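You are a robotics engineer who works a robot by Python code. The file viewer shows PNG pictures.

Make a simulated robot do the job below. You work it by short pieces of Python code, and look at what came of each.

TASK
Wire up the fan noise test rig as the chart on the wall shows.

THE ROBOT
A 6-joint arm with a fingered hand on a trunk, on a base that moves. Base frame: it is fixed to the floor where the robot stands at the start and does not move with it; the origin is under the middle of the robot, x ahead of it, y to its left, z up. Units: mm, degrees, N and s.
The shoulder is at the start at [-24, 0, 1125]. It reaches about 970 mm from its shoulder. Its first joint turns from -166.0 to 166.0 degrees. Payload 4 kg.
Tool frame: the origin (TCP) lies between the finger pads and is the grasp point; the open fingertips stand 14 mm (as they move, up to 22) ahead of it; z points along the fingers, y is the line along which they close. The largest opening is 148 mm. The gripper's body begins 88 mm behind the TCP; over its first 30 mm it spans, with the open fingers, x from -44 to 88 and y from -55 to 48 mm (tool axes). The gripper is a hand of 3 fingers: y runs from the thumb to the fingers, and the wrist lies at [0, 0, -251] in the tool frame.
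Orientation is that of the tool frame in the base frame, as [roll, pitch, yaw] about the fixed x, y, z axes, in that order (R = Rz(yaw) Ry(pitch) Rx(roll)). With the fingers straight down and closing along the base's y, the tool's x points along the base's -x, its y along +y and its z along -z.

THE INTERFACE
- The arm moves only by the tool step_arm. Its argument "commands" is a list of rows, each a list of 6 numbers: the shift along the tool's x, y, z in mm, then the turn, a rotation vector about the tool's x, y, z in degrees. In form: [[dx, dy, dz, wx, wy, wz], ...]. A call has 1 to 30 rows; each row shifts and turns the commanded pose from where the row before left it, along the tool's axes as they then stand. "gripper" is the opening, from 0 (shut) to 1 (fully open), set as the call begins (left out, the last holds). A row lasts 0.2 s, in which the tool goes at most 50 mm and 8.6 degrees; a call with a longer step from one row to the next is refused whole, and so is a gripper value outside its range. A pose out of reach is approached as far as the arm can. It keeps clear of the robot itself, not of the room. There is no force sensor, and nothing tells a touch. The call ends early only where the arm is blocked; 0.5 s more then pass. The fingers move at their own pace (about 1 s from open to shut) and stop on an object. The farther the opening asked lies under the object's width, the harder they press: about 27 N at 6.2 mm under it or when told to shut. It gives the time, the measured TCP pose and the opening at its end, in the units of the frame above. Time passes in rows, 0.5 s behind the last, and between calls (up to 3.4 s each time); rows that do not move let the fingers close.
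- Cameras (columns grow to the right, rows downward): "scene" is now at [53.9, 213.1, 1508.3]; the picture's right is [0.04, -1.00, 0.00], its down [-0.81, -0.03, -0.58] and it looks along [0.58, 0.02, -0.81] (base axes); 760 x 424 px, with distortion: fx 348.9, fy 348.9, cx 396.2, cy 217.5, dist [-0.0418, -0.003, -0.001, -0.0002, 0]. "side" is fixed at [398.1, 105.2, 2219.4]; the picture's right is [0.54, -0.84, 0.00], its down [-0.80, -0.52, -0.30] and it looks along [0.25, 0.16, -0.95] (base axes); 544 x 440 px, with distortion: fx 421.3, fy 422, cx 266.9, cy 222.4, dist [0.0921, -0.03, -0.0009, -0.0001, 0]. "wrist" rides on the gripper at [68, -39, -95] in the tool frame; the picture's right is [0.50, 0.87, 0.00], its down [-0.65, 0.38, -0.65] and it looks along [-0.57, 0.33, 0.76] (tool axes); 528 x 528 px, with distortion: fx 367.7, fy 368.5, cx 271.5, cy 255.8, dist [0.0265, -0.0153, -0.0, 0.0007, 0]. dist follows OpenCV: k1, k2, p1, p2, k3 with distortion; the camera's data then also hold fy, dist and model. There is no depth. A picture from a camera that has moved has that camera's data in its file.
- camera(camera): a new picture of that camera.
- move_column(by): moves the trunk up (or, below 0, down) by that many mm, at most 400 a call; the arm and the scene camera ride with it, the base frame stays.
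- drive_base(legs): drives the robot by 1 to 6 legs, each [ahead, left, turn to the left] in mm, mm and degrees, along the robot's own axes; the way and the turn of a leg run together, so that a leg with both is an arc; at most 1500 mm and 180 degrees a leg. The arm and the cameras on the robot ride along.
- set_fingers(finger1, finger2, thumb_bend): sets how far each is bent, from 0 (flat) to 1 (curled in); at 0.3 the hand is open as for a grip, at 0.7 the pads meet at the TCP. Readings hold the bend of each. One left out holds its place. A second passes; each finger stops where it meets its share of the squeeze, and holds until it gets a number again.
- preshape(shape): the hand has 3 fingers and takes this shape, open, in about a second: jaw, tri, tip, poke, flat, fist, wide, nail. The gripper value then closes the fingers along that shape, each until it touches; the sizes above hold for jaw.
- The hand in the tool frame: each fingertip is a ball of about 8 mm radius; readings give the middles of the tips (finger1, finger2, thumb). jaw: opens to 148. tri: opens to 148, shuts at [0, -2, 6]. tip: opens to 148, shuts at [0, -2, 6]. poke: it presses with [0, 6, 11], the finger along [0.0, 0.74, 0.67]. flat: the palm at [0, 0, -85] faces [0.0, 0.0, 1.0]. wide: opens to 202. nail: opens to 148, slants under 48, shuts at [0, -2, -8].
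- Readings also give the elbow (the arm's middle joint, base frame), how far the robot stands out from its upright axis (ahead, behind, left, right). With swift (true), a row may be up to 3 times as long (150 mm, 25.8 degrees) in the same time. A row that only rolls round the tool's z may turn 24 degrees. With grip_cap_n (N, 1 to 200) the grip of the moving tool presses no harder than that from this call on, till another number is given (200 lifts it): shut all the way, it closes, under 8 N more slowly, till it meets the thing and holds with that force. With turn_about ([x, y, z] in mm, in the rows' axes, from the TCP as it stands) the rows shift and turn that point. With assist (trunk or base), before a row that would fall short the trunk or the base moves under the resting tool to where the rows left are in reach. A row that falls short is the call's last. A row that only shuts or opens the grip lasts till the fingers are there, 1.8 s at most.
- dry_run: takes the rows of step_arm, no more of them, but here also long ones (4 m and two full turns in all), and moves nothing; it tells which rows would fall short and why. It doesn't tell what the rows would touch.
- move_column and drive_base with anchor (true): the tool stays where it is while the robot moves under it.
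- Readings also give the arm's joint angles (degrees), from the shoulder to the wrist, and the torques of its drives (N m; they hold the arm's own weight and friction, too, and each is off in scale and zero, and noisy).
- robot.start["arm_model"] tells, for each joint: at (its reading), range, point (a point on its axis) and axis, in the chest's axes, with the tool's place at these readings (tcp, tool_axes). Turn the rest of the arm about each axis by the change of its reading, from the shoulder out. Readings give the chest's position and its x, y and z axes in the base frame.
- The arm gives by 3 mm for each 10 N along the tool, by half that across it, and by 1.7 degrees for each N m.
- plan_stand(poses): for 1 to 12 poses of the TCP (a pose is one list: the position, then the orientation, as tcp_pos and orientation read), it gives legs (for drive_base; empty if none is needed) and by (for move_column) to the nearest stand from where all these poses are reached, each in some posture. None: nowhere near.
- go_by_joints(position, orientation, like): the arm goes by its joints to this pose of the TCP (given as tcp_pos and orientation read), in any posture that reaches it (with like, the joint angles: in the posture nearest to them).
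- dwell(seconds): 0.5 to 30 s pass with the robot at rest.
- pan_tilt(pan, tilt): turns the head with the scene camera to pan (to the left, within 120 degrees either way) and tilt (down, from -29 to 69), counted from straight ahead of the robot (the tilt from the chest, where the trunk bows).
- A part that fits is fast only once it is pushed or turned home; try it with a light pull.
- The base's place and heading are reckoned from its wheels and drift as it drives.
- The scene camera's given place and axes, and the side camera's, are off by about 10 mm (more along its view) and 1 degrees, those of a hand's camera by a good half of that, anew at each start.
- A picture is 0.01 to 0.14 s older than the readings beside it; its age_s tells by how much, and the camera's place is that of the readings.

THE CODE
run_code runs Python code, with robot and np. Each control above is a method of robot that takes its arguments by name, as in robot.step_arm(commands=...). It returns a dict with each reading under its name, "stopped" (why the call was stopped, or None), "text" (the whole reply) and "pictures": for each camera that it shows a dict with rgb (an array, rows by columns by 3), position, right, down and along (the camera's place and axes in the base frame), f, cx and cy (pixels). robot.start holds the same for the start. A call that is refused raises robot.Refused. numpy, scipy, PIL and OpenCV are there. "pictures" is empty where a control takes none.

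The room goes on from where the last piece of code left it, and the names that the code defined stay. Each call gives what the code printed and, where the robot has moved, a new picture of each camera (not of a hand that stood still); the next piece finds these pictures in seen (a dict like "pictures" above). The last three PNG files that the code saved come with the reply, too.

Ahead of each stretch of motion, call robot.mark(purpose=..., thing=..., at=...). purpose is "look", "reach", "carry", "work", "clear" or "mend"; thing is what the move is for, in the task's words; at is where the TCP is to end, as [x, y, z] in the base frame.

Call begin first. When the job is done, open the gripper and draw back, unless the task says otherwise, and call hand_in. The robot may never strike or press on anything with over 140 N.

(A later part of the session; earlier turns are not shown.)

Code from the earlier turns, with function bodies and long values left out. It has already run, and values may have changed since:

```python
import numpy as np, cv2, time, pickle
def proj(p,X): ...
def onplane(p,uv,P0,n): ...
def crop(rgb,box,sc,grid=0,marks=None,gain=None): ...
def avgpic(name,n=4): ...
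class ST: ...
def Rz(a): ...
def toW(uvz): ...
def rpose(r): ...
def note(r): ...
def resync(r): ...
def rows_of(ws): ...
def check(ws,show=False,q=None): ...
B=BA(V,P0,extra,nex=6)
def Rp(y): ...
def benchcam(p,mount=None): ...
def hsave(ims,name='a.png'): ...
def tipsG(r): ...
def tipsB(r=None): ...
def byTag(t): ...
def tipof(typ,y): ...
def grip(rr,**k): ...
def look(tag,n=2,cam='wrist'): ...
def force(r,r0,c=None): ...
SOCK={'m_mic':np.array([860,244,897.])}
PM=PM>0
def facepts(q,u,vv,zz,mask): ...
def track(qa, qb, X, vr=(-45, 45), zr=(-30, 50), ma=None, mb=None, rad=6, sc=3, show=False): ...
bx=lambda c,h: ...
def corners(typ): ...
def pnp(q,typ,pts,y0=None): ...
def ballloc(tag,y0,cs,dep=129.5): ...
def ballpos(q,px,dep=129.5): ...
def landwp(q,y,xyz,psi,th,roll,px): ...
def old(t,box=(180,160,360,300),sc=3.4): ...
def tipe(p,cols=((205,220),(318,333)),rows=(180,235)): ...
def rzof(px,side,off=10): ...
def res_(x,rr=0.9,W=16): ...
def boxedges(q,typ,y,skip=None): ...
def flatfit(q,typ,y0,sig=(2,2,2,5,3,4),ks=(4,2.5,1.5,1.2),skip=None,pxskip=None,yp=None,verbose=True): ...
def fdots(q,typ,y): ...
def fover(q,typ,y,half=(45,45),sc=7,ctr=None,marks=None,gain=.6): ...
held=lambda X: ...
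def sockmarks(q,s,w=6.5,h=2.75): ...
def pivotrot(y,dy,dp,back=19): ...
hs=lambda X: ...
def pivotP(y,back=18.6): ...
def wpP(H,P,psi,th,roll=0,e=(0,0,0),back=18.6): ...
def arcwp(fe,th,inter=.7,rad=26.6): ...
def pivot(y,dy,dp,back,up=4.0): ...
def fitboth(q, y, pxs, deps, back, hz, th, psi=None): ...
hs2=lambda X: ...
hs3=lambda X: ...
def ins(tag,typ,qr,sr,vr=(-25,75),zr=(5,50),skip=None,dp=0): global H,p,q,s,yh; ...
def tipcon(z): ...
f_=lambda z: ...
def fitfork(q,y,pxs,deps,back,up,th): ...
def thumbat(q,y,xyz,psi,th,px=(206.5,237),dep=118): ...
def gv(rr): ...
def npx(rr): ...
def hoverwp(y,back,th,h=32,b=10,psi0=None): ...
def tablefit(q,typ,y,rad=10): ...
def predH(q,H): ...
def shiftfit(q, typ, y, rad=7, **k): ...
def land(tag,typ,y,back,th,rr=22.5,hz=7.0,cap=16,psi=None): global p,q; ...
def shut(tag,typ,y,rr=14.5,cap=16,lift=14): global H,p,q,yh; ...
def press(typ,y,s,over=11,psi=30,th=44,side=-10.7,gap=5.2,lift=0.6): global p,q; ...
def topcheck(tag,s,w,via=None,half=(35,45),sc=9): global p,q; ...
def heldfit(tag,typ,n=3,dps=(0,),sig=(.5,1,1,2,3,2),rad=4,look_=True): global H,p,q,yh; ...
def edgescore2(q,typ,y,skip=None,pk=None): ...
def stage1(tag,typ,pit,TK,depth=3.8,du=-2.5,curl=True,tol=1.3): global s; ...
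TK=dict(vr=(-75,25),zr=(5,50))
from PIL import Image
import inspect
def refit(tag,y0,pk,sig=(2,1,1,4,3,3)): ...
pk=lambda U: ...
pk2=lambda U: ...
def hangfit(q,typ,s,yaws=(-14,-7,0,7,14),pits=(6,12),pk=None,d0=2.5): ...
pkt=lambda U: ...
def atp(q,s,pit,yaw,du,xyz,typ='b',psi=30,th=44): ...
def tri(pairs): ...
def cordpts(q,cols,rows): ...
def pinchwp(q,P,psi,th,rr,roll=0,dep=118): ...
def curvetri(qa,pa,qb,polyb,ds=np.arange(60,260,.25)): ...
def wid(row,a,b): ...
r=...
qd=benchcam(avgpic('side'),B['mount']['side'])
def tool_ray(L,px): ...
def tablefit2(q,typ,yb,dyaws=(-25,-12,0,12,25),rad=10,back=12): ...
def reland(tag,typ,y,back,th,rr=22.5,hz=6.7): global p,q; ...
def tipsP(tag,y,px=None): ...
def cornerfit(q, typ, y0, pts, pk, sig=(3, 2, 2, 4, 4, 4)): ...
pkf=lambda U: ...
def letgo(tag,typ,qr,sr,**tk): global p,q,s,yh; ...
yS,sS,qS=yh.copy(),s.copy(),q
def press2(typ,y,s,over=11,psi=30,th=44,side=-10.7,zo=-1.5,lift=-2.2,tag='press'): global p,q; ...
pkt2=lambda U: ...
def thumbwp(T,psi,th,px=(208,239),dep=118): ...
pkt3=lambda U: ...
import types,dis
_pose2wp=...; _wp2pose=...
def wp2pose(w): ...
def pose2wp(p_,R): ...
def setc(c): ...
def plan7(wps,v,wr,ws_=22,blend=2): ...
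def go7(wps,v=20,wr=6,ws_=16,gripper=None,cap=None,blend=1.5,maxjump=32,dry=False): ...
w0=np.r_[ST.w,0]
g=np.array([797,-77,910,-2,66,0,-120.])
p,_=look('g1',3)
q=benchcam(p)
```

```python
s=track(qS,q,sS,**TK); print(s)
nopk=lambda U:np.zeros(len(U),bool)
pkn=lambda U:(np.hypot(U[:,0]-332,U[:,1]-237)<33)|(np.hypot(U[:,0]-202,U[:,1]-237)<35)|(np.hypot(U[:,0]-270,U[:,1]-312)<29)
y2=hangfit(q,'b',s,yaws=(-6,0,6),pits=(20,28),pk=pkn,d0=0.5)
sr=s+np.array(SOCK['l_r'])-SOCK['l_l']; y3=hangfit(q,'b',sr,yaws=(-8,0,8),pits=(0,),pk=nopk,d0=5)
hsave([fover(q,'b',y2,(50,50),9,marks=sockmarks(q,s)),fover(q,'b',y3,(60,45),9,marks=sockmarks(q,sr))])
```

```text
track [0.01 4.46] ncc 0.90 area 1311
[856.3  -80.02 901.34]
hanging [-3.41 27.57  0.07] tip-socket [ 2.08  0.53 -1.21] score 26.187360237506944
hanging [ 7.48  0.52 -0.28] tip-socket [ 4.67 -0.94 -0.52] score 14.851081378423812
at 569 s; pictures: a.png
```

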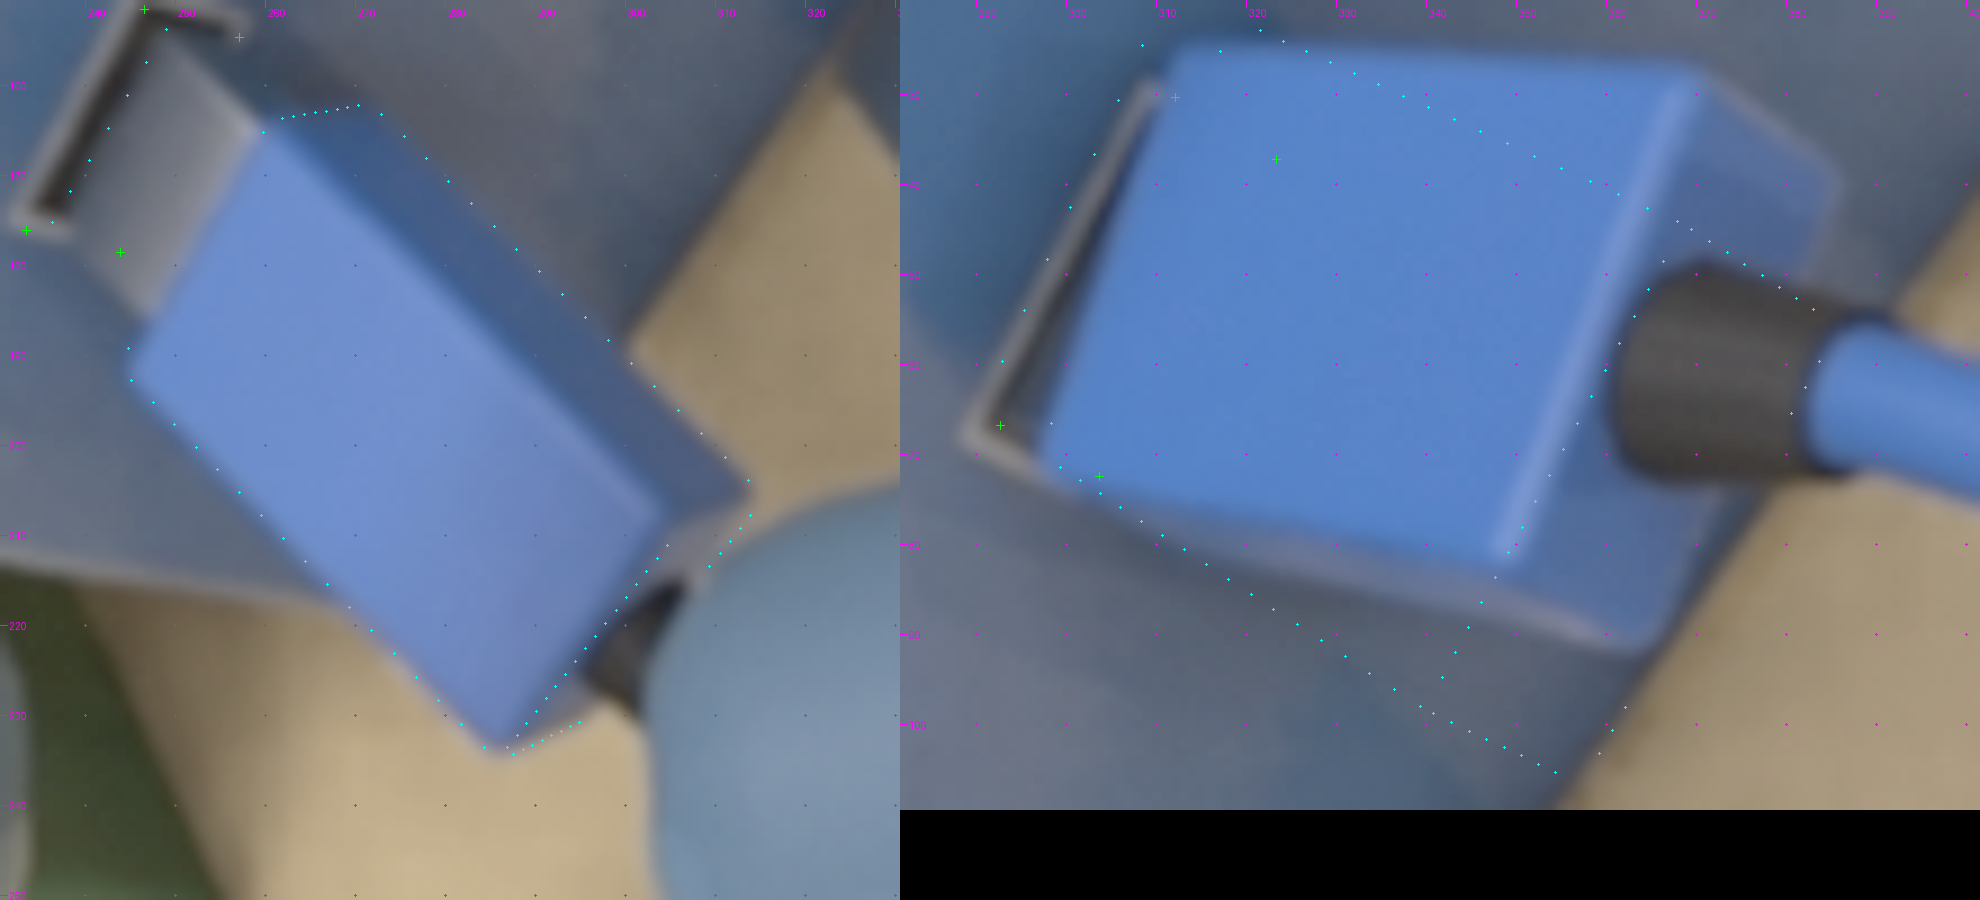

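```python
def shifted(q,d): o=dict(q); o['position']=q['position']+d; return o
def nccface(qa,qb,X,vr,zr,sc=2,ma=None,mb=None):
    V,Z=np.meshgrid(np.arange(X[1]+vr[1],X[1]+vr[0],-1/sc),np.arange(X[2]+zr[1],X[2]+zr[0],-1/sc))
    A,wa=facepts(qa,X[0],V,Z,PM if ma is None else ma); Bq,wb=facepts(qb,X[0],V,Z,PM if mb is None else mb)
    return (A*Bq).sum()/np.sqrt((A*A*wb).sum()*(Bq*Bq*wa).sum()+1e-6),A,Bq
from scipy.optimize import minimize
def align(qa,qb,X,vr=(-75,25),zr=(5,50),d0=None,**k):
    # translation of camera qb that makes its view of the face agree with qa
    if d0 is None: d0=X-track(qa,qb,X,vr,zr,rad=8,**k)
    los=X+[0,np.mean(vr),np.mean(zr)]-qb['position']; los/=np.linalg.norm(los); e1=np.cross(los,[0,0,1.]); e1/=np.linalg.norm(e1); M=np.array([los*3,e1*.5,np.cross(e1,los)*.5])
    r=minimize(lambda x:-nccface(qa,shifted(qb,d0+x@M),X,vr,zr,**k)[0],np.zeros(3),method='Nelder-Mead',options=dict(initial_simplex=np.r_[np.zeros((1,3)),np.eye(3)],xatol=.03,fatol=1e-4))
    d=d0+r.x@M; print('align',d,'ncc %.3f'%-r.fun); return d
d=align(qS,q,sS); d2=align(benchcam(byTag('e9')['pics']['wrist']),q,sS)
c,A_,B_=nccface(qS,shifted(q,d),sS,(-75,25),(-40,50),4)
Image.fromarray(np.clip(128+np.c_[A_,B_]/np.abs(A_).max()*200,0,255).astype(np.uint8)).resize((1600,720)).save('a.png')
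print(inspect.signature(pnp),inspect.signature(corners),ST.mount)
```

```text
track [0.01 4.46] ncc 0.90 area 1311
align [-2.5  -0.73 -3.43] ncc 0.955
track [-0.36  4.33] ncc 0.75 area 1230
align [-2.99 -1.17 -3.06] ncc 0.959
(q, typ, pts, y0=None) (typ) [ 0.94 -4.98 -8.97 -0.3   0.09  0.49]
at 569 s; pictures: a.png
```

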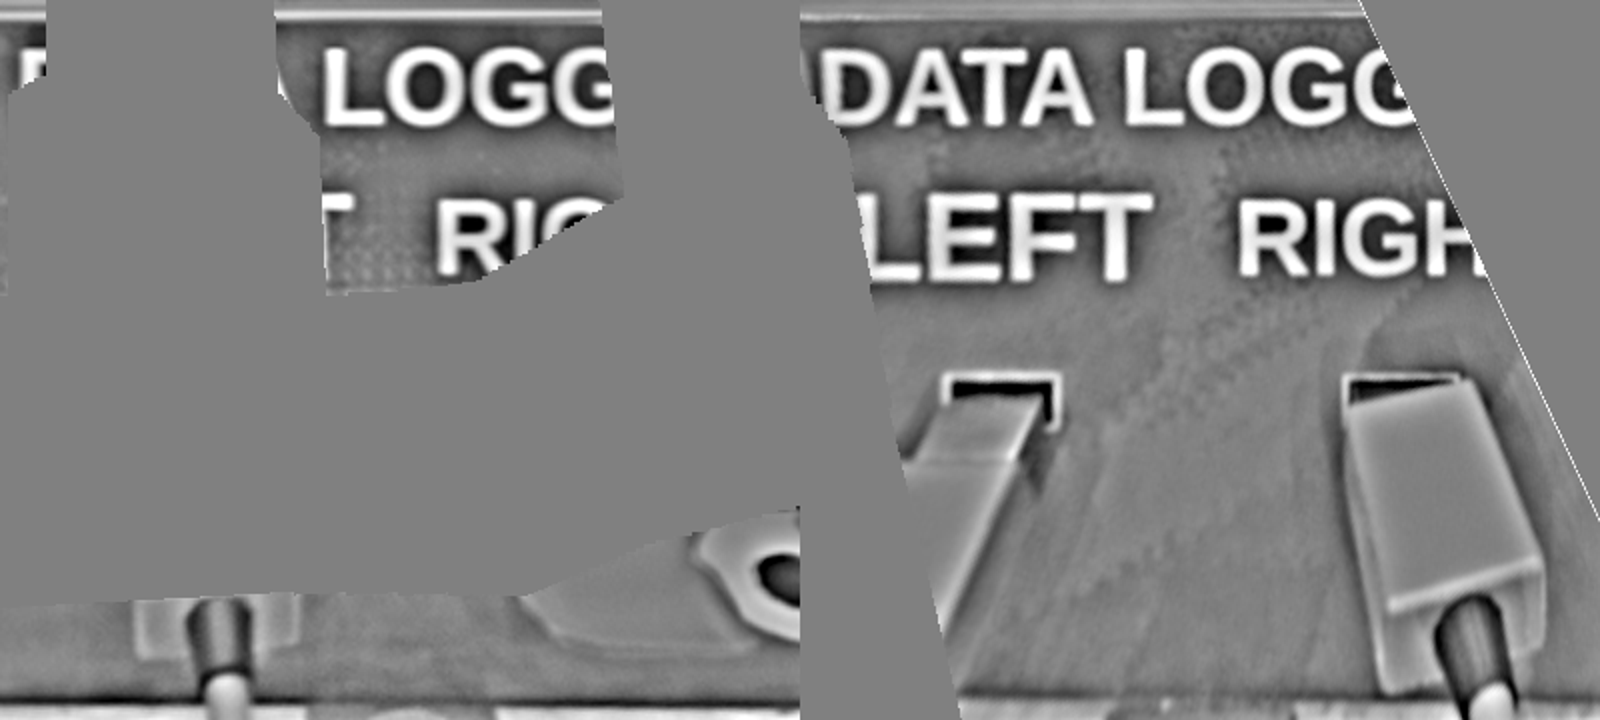

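```python
q0=q; q=shifted(q0,(d+d2)/2); s=sS.copy(); sr=s+np.array(SOCK['l_r'])-SOCK['l_l']
y2=hangfit(q,'b',s,yaws=(-6,0,6),pits=(22,28),pk=pkn,d0=0.5)
y3=cornerfit(q,'b',np.r_[sr-[3,0,0],12,0,0],dict(ftr=(296.5,71),ftl=(312,24.5),rtl=(369.5,27.5),rtr=(348.5,82),rbr=(363.5,92),rbl=(386,40)),nopk); print(tipof('b',y3)-sr)
def balls3(q,rr=22.5):
    a,b=npx(rr); return np.array([ballpos(q,b,117),ballpos(q,(270,311),139.5),ballpos(q,a,117)])
T=balls3(q); print(T,[np.linalg.norm(T[i]-T[i-1]) for i in range(3)],'centre',T.mean(0),'vs cmd',T.mean(0)-ST.w[:3],'normal',np.cross(T[1]-T[0],T[2]-T[0])/np.linalg.norm(np.cross(T[1]-T[0],T[2]-T[0])))
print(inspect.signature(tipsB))
hsave([fover(q,'b',y2,(55,55),8,ctr=(270,190),marks=sockmarks(q,s)),fover(q,'b',y3,(60,45),8,marks=sockmarks(q,sr))])
```

```text
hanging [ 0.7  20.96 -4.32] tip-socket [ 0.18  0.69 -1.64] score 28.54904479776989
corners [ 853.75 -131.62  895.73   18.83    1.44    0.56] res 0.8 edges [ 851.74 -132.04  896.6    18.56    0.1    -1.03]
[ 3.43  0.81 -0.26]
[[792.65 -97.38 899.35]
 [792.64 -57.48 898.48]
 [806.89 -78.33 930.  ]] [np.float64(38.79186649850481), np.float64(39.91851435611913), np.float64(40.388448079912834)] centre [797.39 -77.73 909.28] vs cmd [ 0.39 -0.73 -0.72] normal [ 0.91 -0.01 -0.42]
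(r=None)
at 569 s; pictures: a.png
```

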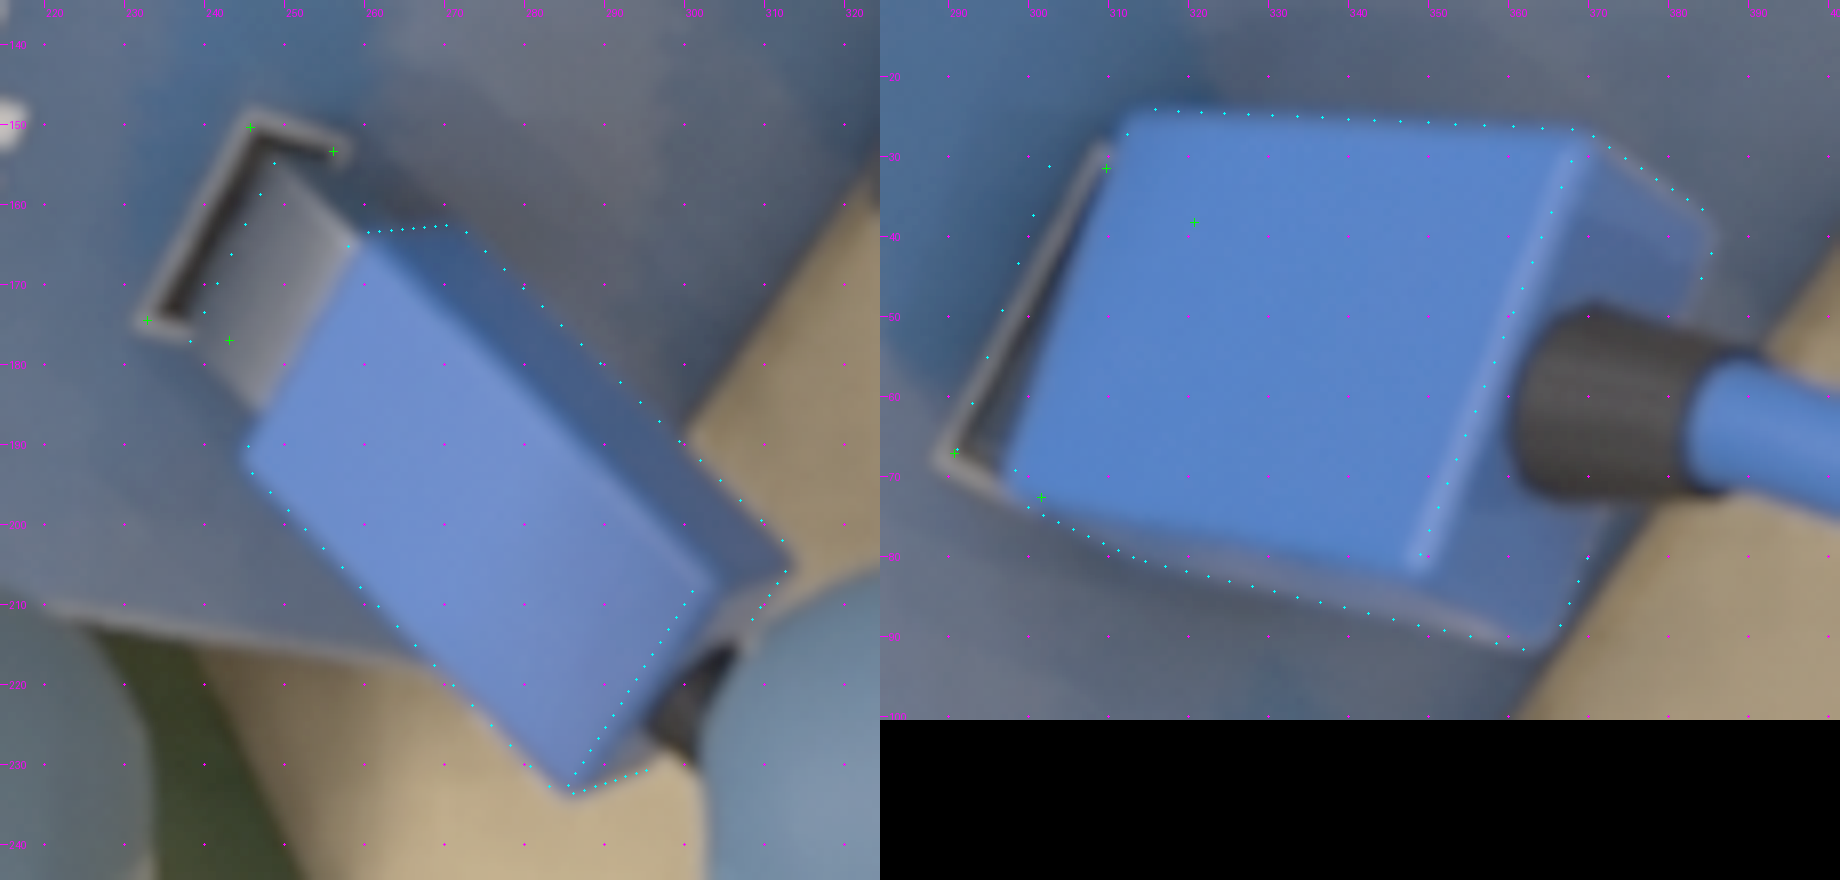

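```python
yT=np.r_[0,0,0,-.5,23,0.]; yT[:3]=s+[.6,.5,-1]-7.9*Rp(yT)[:,0]; off=T.mean(0)-ST.w[:3]
C0=yT[:3]+Rp(yT)@[-19,0,-1.5]; print(C0)
g=np.r_[C0-off,-1,66,0]
robot.mark(purpose='reach',thing='hanging blue plug',at=list(np.round(toW(g[:3]),0)))
go7([g+[-16,0,5,0,0,0],g+[-8,0,-1,0,0,0],g],v=[10,6,4],wr=3,gripper=gv(24))
p,_=look('g2',3); q0=benchcam(p); q=shifted(q0,align(qS,q0,sS))
T=balls3(q,24); print(T.mean(0),(T-yT[:3])@Rp(yT))
hsave([fover(q,'b',yT,(75,75),6,ctr=(265,250),marks=sockmarks(q,s))])
```

```text
[832.73 -79.32 883.98]
t 570.6 8 rows; at [832.33 -78.59 884.7   -1.    66.     0.  ] -119.99999999999999 err [-1.53  1.43  1.85  0.02  0.    0.1 ] q [-15.4, 21.0, 0.0, 109.6, -151.5, 32.0, -21.7]
track [1.56 1.97] ncc 0.93 area 1281
align [-0.82 -1.89 -1.72] ncc 0.953
[832.52 -79.74 885.01] [[-27.55 -20.77  -8.75]
 [-27.79  19.78  -8.25]
 [ -1.02  -0.27  15.57]]
at 571 s; pictures: scene, wrist, side, a.png
```

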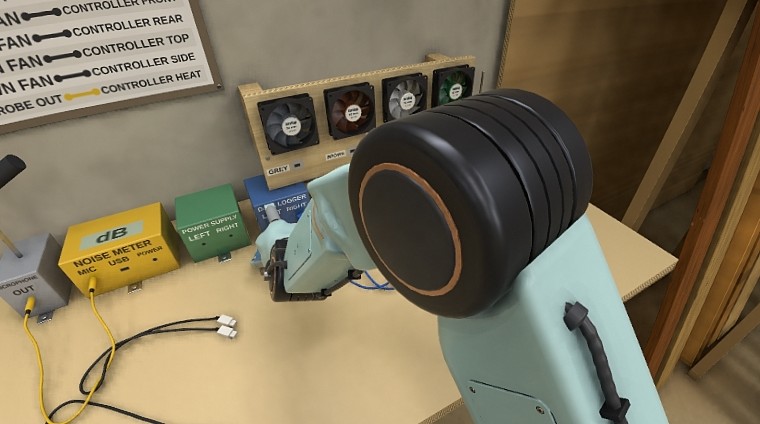

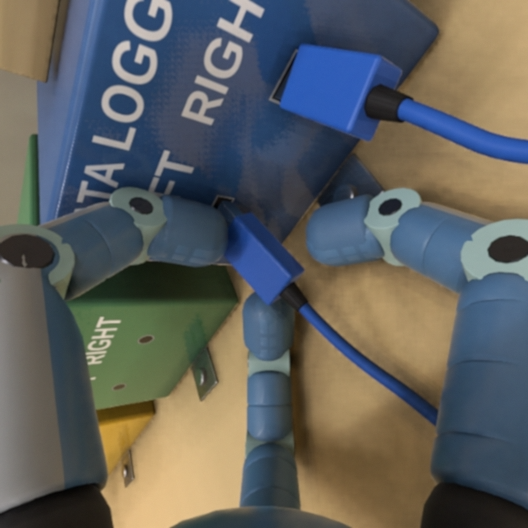

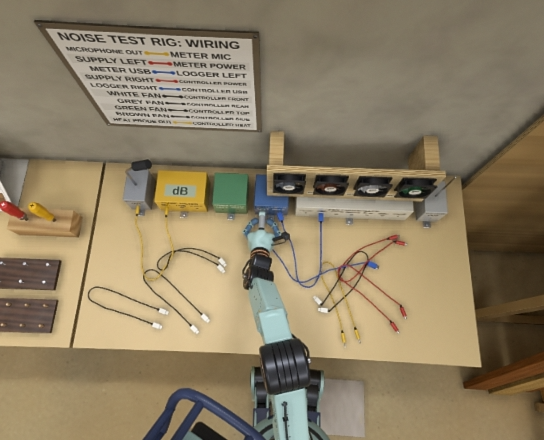

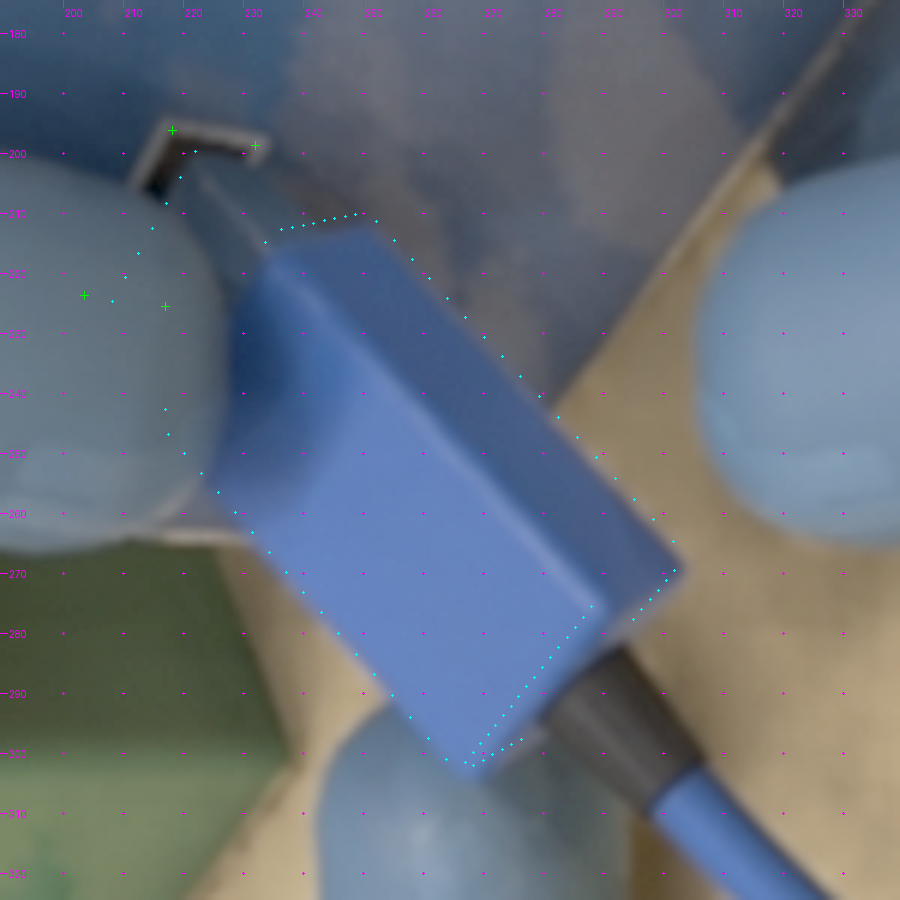

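```python
r0=ST.r; w0=ST.w.copy()
robot.mark(purpose='work',thing='blue plug into LOGGER LEFT',at=list(np.round(toW(w0[:3]+[0,0,12]),0)))
grip(18.5,grip_cap_n=8)
go7([w0+[-.5,0,6,0,0,0],w0+[-.3,0,12.5,0,0,0]],v=3.5,wr=3)
p,_=look('g3',3); q0=benchcam(p); q=shifted(q0,align(qS,q0,sS))
pkn=lambda U:(np.hypot(U[:,0]-320,U[:,1]-239)<33)|(np.hypot(U[:,0]-214,U[:,1]-239)<35)
y2=hangfit(q,'b',s,yaws=(-4,4),pits=(0,7,14),pk=pkn,d0=2); print(tipsG(ST.r).ravel(),force(ST.r,r0)[0])
hsave([fover(q,'b',y2,(75,75),6,ctr=(265,250),marks=sockmarks(q,s))])
```

```text
t 571.6 [ -7.74  15.79  -7.9   16.94  -0.66  -8.1   -8.61 -15.12  -8.  ]
t 572.9 5 rows; at [832.03 -78.59 897.2   -1.    66.     0.  ] -119.99999999999999 err [-0.05  2.24  0.65  0.02  0.    0.1 ] q [-15.5, 19.8, 0.0, 109.3, -150.1, 30.7, -23.2]
track [1.17 3.05] ncc 0.92 area 1292
align [-0.91 -1.56 -2.66] ncc 0.951
hanging [1.48 9.6  0.08] tip-socket [ 2.76 -0.13 -0.05] score 10.459561892051077
[ -9.63  15.72  -8.    17.19   0.58  -8.    -9.09 -16.34  -7.8 ] [-0.82 -0.14  1.04]
at 573 s; pictures: scene, wrist, side, a.png
```

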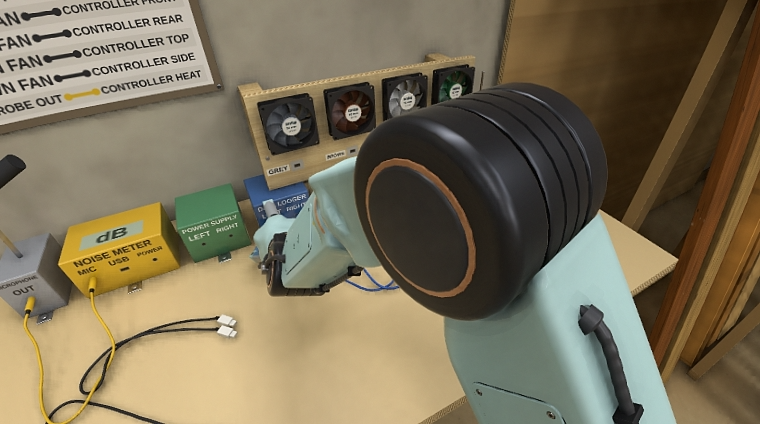

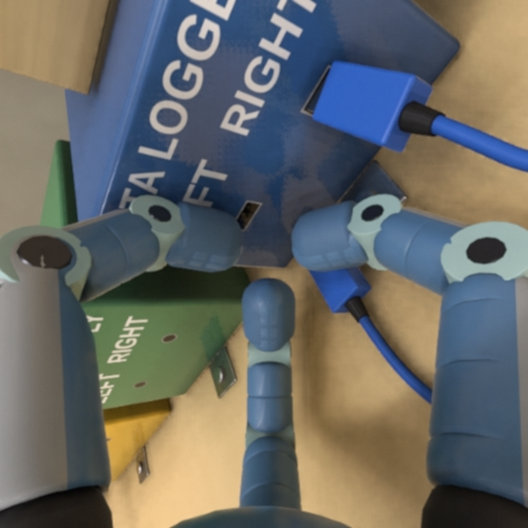

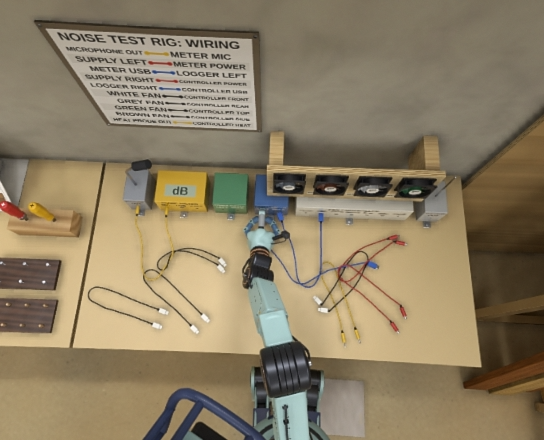

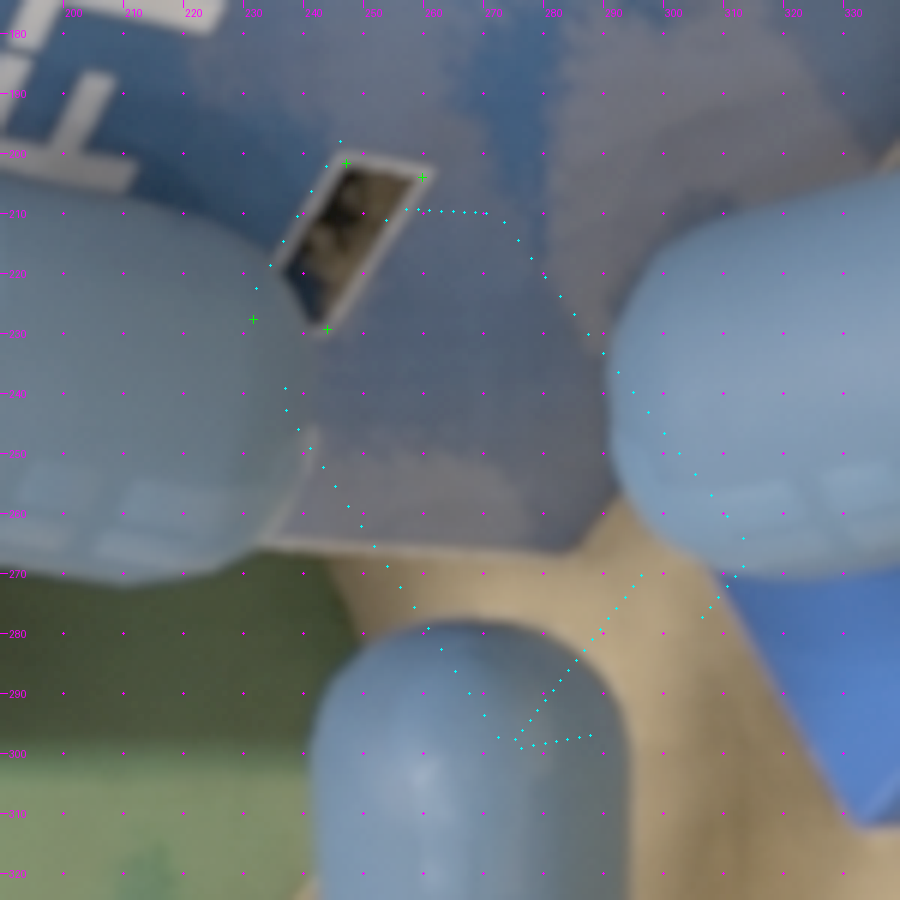

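```python
hsave([crop(p['rgb'],(290,240,400,350),8,grid=10,gain=.7)])
print(onplane(q,[(333,312),(357,293)],np.array([0,0,866.5]),np.array([0,0,1.])),onplane(q,[(363,318),(395,360),(430,398)],np.array([0,0,861.]),np.array([0,0,1.])))
```

```text
[[819.26 -70.34 866.5 ]
 [817.86 -83.92 866.5 ]] [[811.89 -76.84 861.  ]
 [793.65 -79.05 861.  ]
 [778.84 -82.57 861.  ]]
at 573 s; pictures: a.png
```

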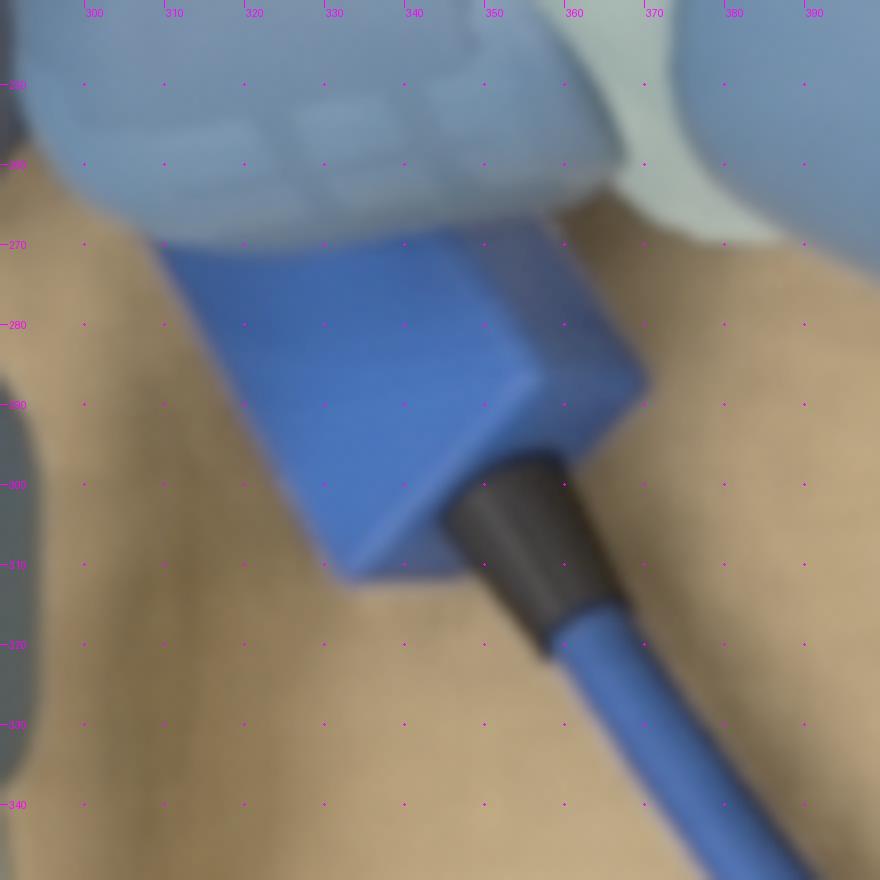

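```python
y=cornerfit(q,'b',np.r_[848,-78,862,0,0,0.],dict(rtr=(333,312),rtl=(356.5,286.5),rbl=(370.5,287.5)),lambda U:U[:,1]<272,sig=(2,2,1,4,.5,1))
T=balls3(q,18.5); off=T.mean(0)-ST.w[:3]; print(off,T)
pair=y[:3]+Rp(y)@[-24.5,0,0]; pair[2]=y[2]+5.8; th=55
g=np.r_[pair+9.25*np.array([np.cos(np.radians(th)),0,np.sin(np.radians(th))])-off,-3,th,0]; print(g)
robot.mark(purpose='mend',thing='dropped blue plug',at=list(np.round(toW(g[:3]),0)))
go7([g+[-1,0,8,0,2,0],g],v=[8,4],wr=4,gripper=gv(21),cap=16)
p,_=look('g4',3); q0=benchcam(p); q=shifted(q0,align(qS,q0,sS))
T=balls3(q,21); print((T-y[:3])@Rp(y))
hsave([fover(q,'b',y,(75,75),6,ctr=(280,265))])
```

```text
corners [849.41 -74.4  858.81   1.66  -0.13   0.13] res 0.5 edges [848.5  -75.63 859.91   0.74  -0.71   0.48]
[ 1.25 -0.67 -0.98] [[830.09 -97.23 888.98]
 [828.23 -59.02 885.53]
 [841.51 -81.53 914.16]]
[828.06 -75.28 874.26  -3.    55.     0.  ]
t 574.5 6 rows; at [828.06 -75.28 874.26  -3.    55.     0.  ] -119.99999999999999 err [-1.67  2.75  6.09  0.32  0.3   0.2 ] q [-16.1, 19.7, 0.0, 104.6, -124.1, 19.2, -47.2]
track [0.63 2.09] ncc 0.94 area 1188
align [-0.18 -0.7  -2.03] ncc 0.949
[[-27.13 -19.08  10.71]
 [-26.77  20.21   9.06]
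 [ -8.48  -1.94  36.54]]
at 574 s; pictures: scene, wrist, side, a.png
```

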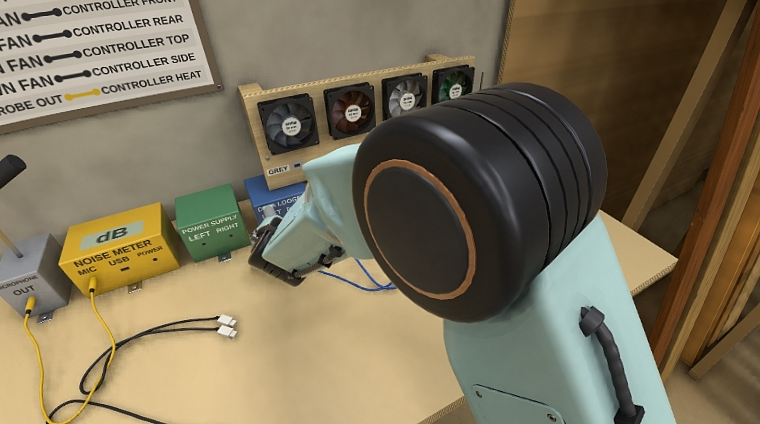

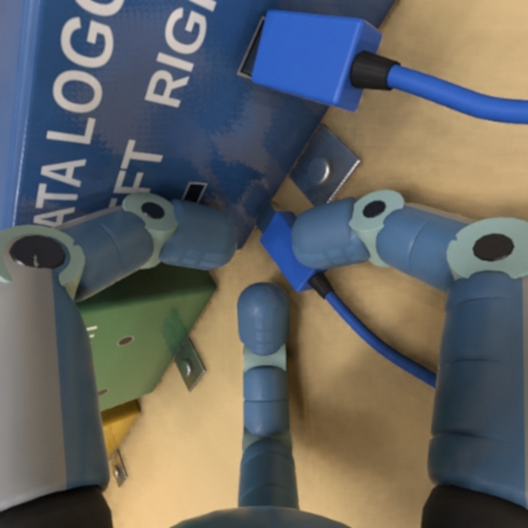

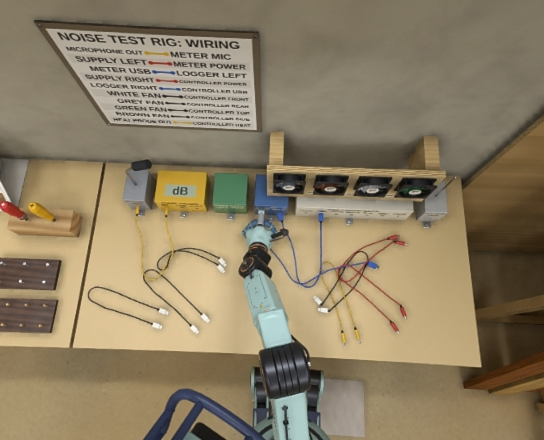

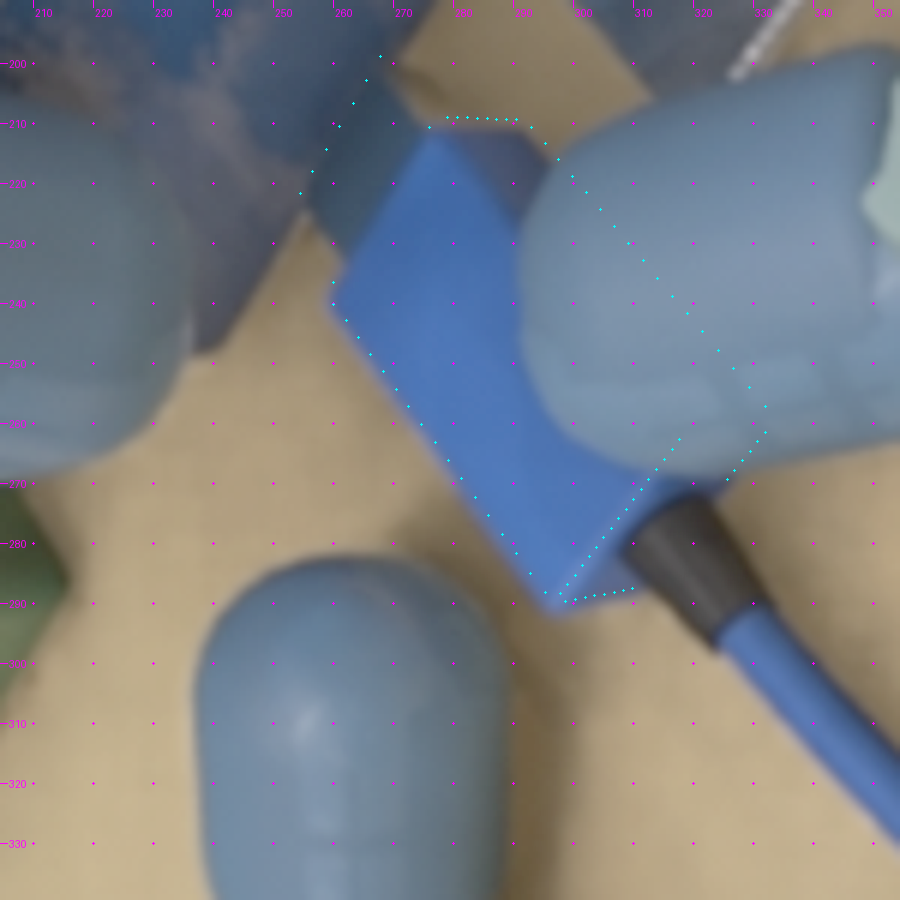

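```python
w0=ST.w.copy(); g=w0+[-50,3,-1.5,0,-11,0]
robot.mark(purpose='mend',thing='dropped blue plug',at=list(np.round(toW(g[:3]),0)))
go7([w0+[1,0,1,0,-3,0]],v=4,wr=4,gripper=gv(14.5),cap=10)
go7([w0+[-10,0,0,0,-6,0],g],v=[6,12],wr=4)
p,_=look('g5',3); q=benchcam(p); print(tipsG(ST.r).ravel())
```

```text
t 575.4 2 rows; at [829.06 -75.28 875.26  -3.    52.     0.  ] -119.99999999999999 err [-2.39  3.08  1.19  0.32 -0.3   0.4 ] q [-15.8, 19.9, 0.0, 102.3, -109.6, 15.9, -61.6]
t 577.4 7 rows; at [778.06 -72.28 872.76  -3.    44.     0.  ] -119.99999999999999 err [ 0.2   4.52  3.69  0.32 -0.    0.3 ] q [-17.2, 14.6, 0.0, 106.9, -77.4, 15.4, -92.3]
[ -8.8   13.16  -7.9   15.24  -0.6   -6.7   -6.81 -12.    -7.8 ]
at 577 s; pictures: scene, wrist, side
```

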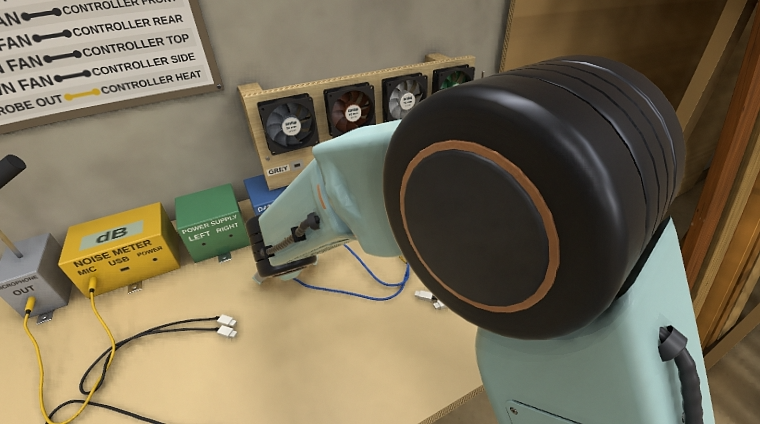

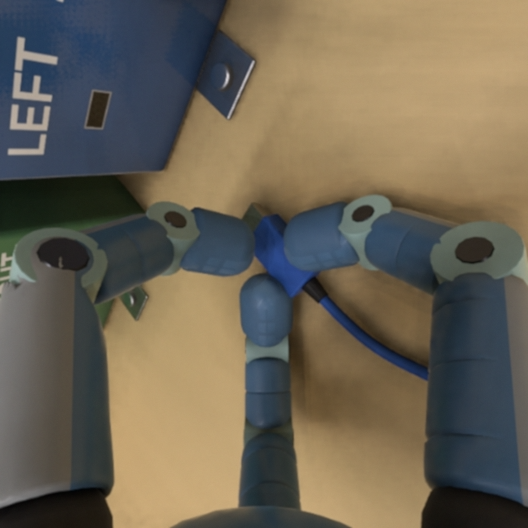

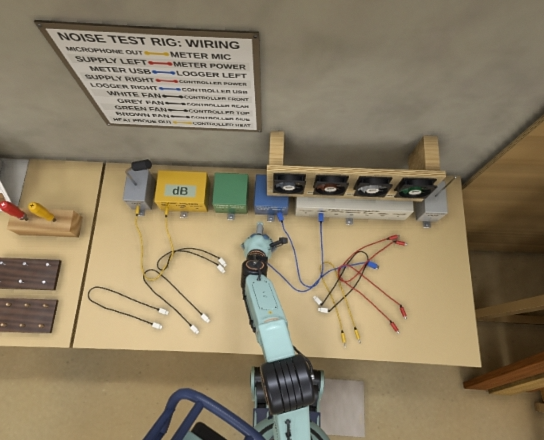

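```python
QD=dict(qd)
def sidecam(n=4):
    o=dict(QD); o['rgb']=avgpic('side',n)['rgb']; return o
g=np.array([775,-30,935,-3,56,0.])
robot.mark(purpose='mend',thing='skewed blue plug in LOGGER RIGHT',at=list(np.round(toW(np.array([775,-170,935.])),0)))
go7([ST.w+[0,2,12,0,0,0],ST.w*0+[778,-40,925,-3,54,0]],v=[8,20],wr=5,gripper=gv(24),cap=200)
r=robot.drive_base(legs=[[4,-140,0]]); resync(r); print(r['text'][:600]); print(ST.w,ST.spin)
p,_=look('g6',3); q=benchcam(p)
```

```text
t 579.0 6 rows; at [778. -40. 925.  -3.  54.   0.] -119.99999999999999 err [ 0.26  2.54  2.04  0.12 -0.3  -0.  ] q [-22.7, 11.2, 0.0, 109.3, -101.8, 22.2, -66.8]
Traceback (most recent call last):
  File "code393", line 7, in <module>
    r=robot.drive_base(legs=[[4,-140,0]]); resync(r); print(r['text'][:600]); print(ST.w,ST.spin)
                                           ~~~~~~^^^
TypeError: pose2wp() takes 2 positional arguments but 3 were given
at 581 s; pictures: scene, wrist, side
```

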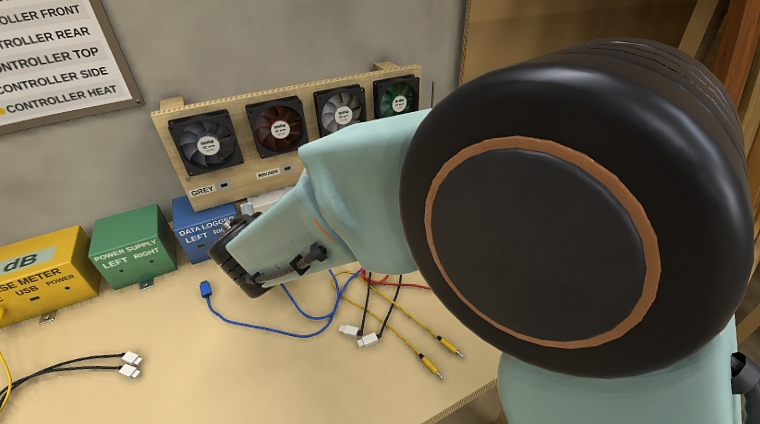

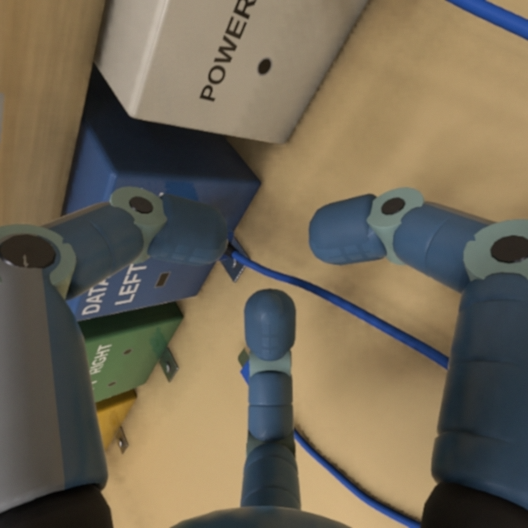

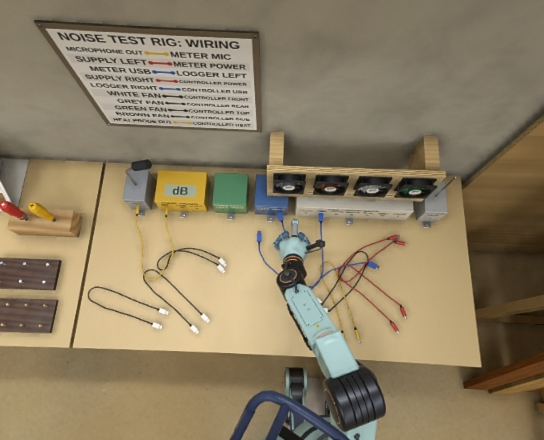

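```python
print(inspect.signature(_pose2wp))
def pose2wp(p_,R,*a):
    R0=R@Rz(-ST.spin); return _pose2wp(p_+(R-R0)@ST.c,R0,*a)
resync(r); print(r['text'][:900]); print(ST.w,ST.spin,ST.org,ST.ang)
p,_=look('g6',3); q=benchcam(p)
qs=benchcam(avgpic('scene'),B['mount']['scene'])
pts=np.array([SOCK[k] for k in ['l_l','c_pow','s_l','s_r','m_pow','m_usb']],float)
hsave([crop(q['rgb'],(100,30,330,390),2.5,marks=proj(q,pts)),crop(qs['rgb'],(10,200,270,330),5,marks=proj(qs,pts))])
```

```text
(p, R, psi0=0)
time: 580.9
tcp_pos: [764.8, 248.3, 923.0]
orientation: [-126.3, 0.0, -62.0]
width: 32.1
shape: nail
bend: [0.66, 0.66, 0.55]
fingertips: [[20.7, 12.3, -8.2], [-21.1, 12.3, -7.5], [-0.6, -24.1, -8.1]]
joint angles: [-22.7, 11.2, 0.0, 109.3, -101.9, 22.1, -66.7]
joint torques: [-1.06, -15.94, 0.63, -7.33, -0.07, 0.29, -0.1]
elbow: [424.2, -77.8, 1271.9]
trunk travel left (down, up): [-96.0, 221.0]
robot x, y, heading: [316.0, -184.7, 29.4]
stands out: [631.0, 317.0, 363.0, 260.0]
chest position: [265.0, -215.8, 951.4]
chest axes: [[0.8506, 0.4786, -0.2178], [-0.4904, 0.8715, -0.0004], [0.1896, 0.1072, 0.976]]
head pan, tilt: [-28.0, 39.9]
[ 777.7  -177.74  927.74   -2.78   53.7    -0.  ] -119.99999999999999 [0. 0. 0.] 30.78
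at 581 s; pictures: a.png
```

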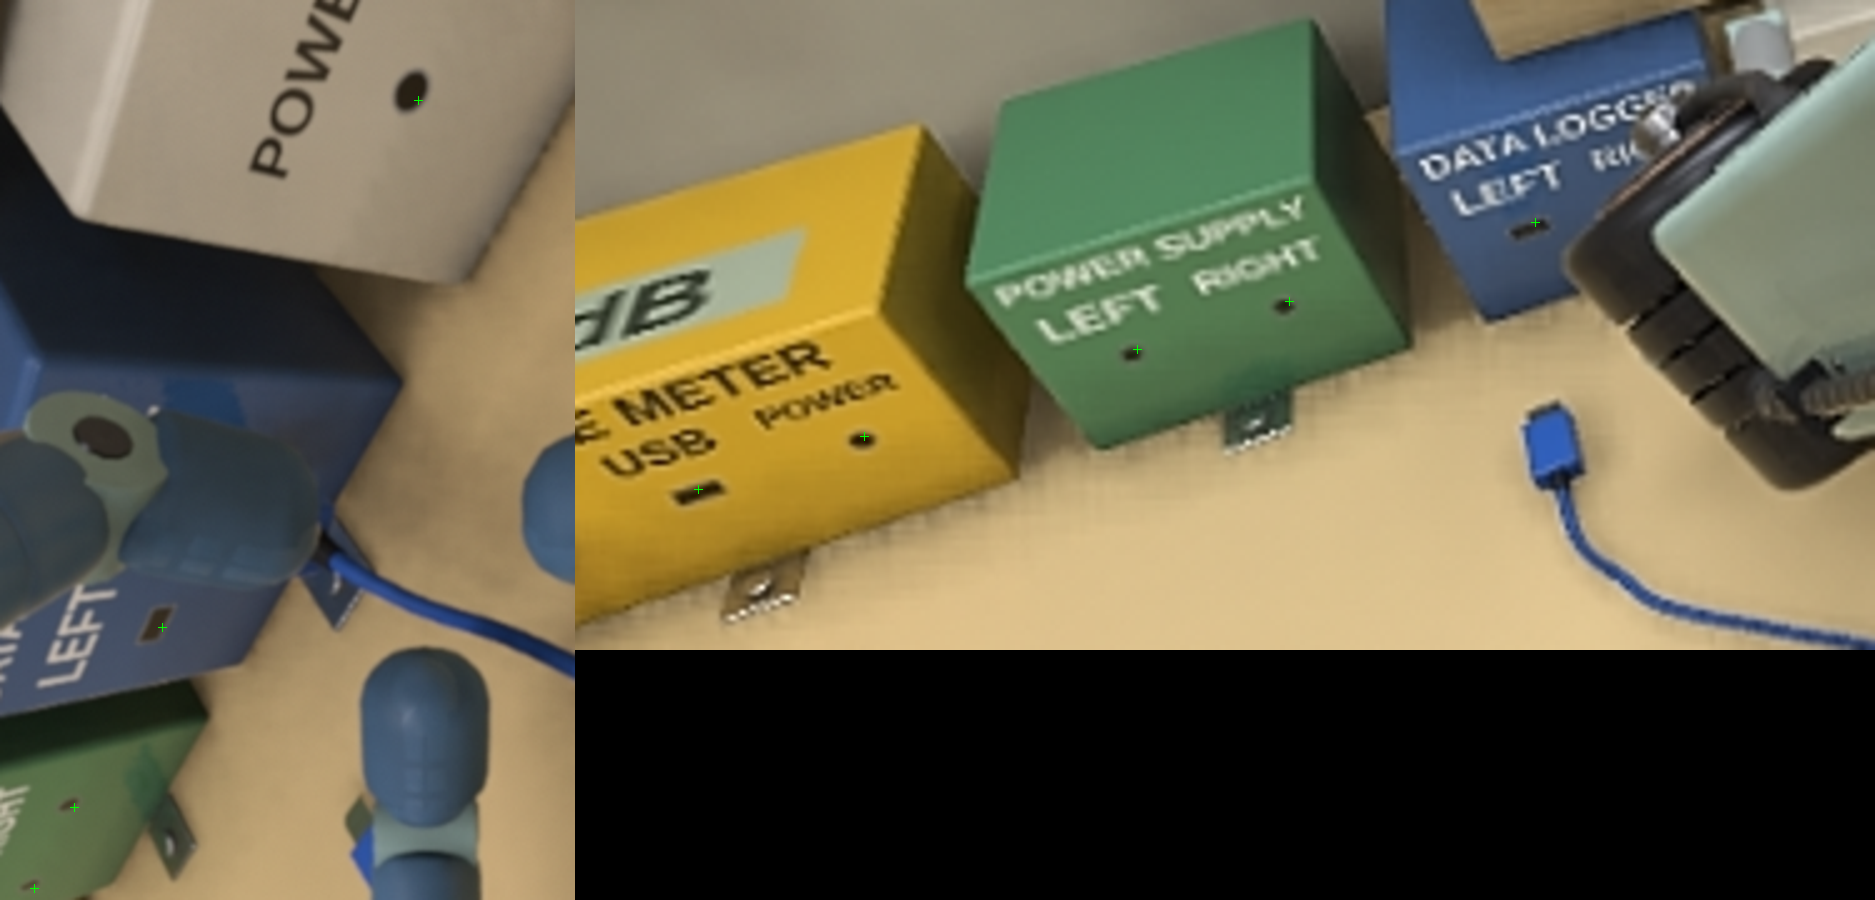

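```python
yN=y3.copy(); C0=yN[:3]+Rp(yN)@[-20.5,0,0]; g=np.r_[C0,9,66,0]; print(g)
pre=g+np.r_[Rp(yN)@[-17,0,3],0,0,0]
go7([pre+[-14,-6,16,-2,-3,0],pre,g],dry=True)
robot.mark(purpose='reach',thing='skewed blue plug in LOGGER RIGHT',at=list(np.round(toW(g[:3]),0)))
go7([pre+[-14,-6,16,-2,-3,0],pre],v=[14,8],wr=4)
p,_=look('g7',3); q0=benchcam(p); qG=shifted(benchcam(byTag('g1')['pics']['wrist']),(d+d2)/2); q=shifted(q0,align(qG,q0,sS))
T=balls3(q,24); print(T.mean(0)-ST.w[:3],(T-yN[:3])@Rp(yN))
hsave([fover(q,'b',yN,(75,75),6,ctr=(255,230),marks=sockmarks(q,sr))])
```

```text
[ 832.31 -138.57  896.56    9.     66.      0.  ]
dry 6 0.0 18.0 [[-22, 12, 110, -111, 22, -59], [-22, 13, 111, -129, 22, -43], [-21, 15, 111, -146, 25, -30], [-20, 18, 110, -156, 28, -21], [-20, 21, 108, -159, 29, -19], [-20, 22, 106, -158, 28, -20]] [ -20.   22.    0.  106. -158.   28.  -20.]
t 582.9 8 rows; at [ 816.17 -143.93  899.53    9.     66.      0.  ] -119.99999999999999 err [-0.15 -1.05  0.01 -0.18  0.1  -0.  ] q [-19.9, 19.7, 0.0, 109.9, -159.4, 29.4, -18.3]
track [3.29 5.4 ] ncc 1.00 area 0
align [ 0.73 -2.88 -5.93] ncc 0.999
[ 4.78 -6.43 -5.71] [[-43.   -26.65 -14.22]
 [-36.99  13.44 -13.18]
 [-25.1   -9.32  18.86]]
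at 583 s; pictures: scene, wrist, side, a.png
```

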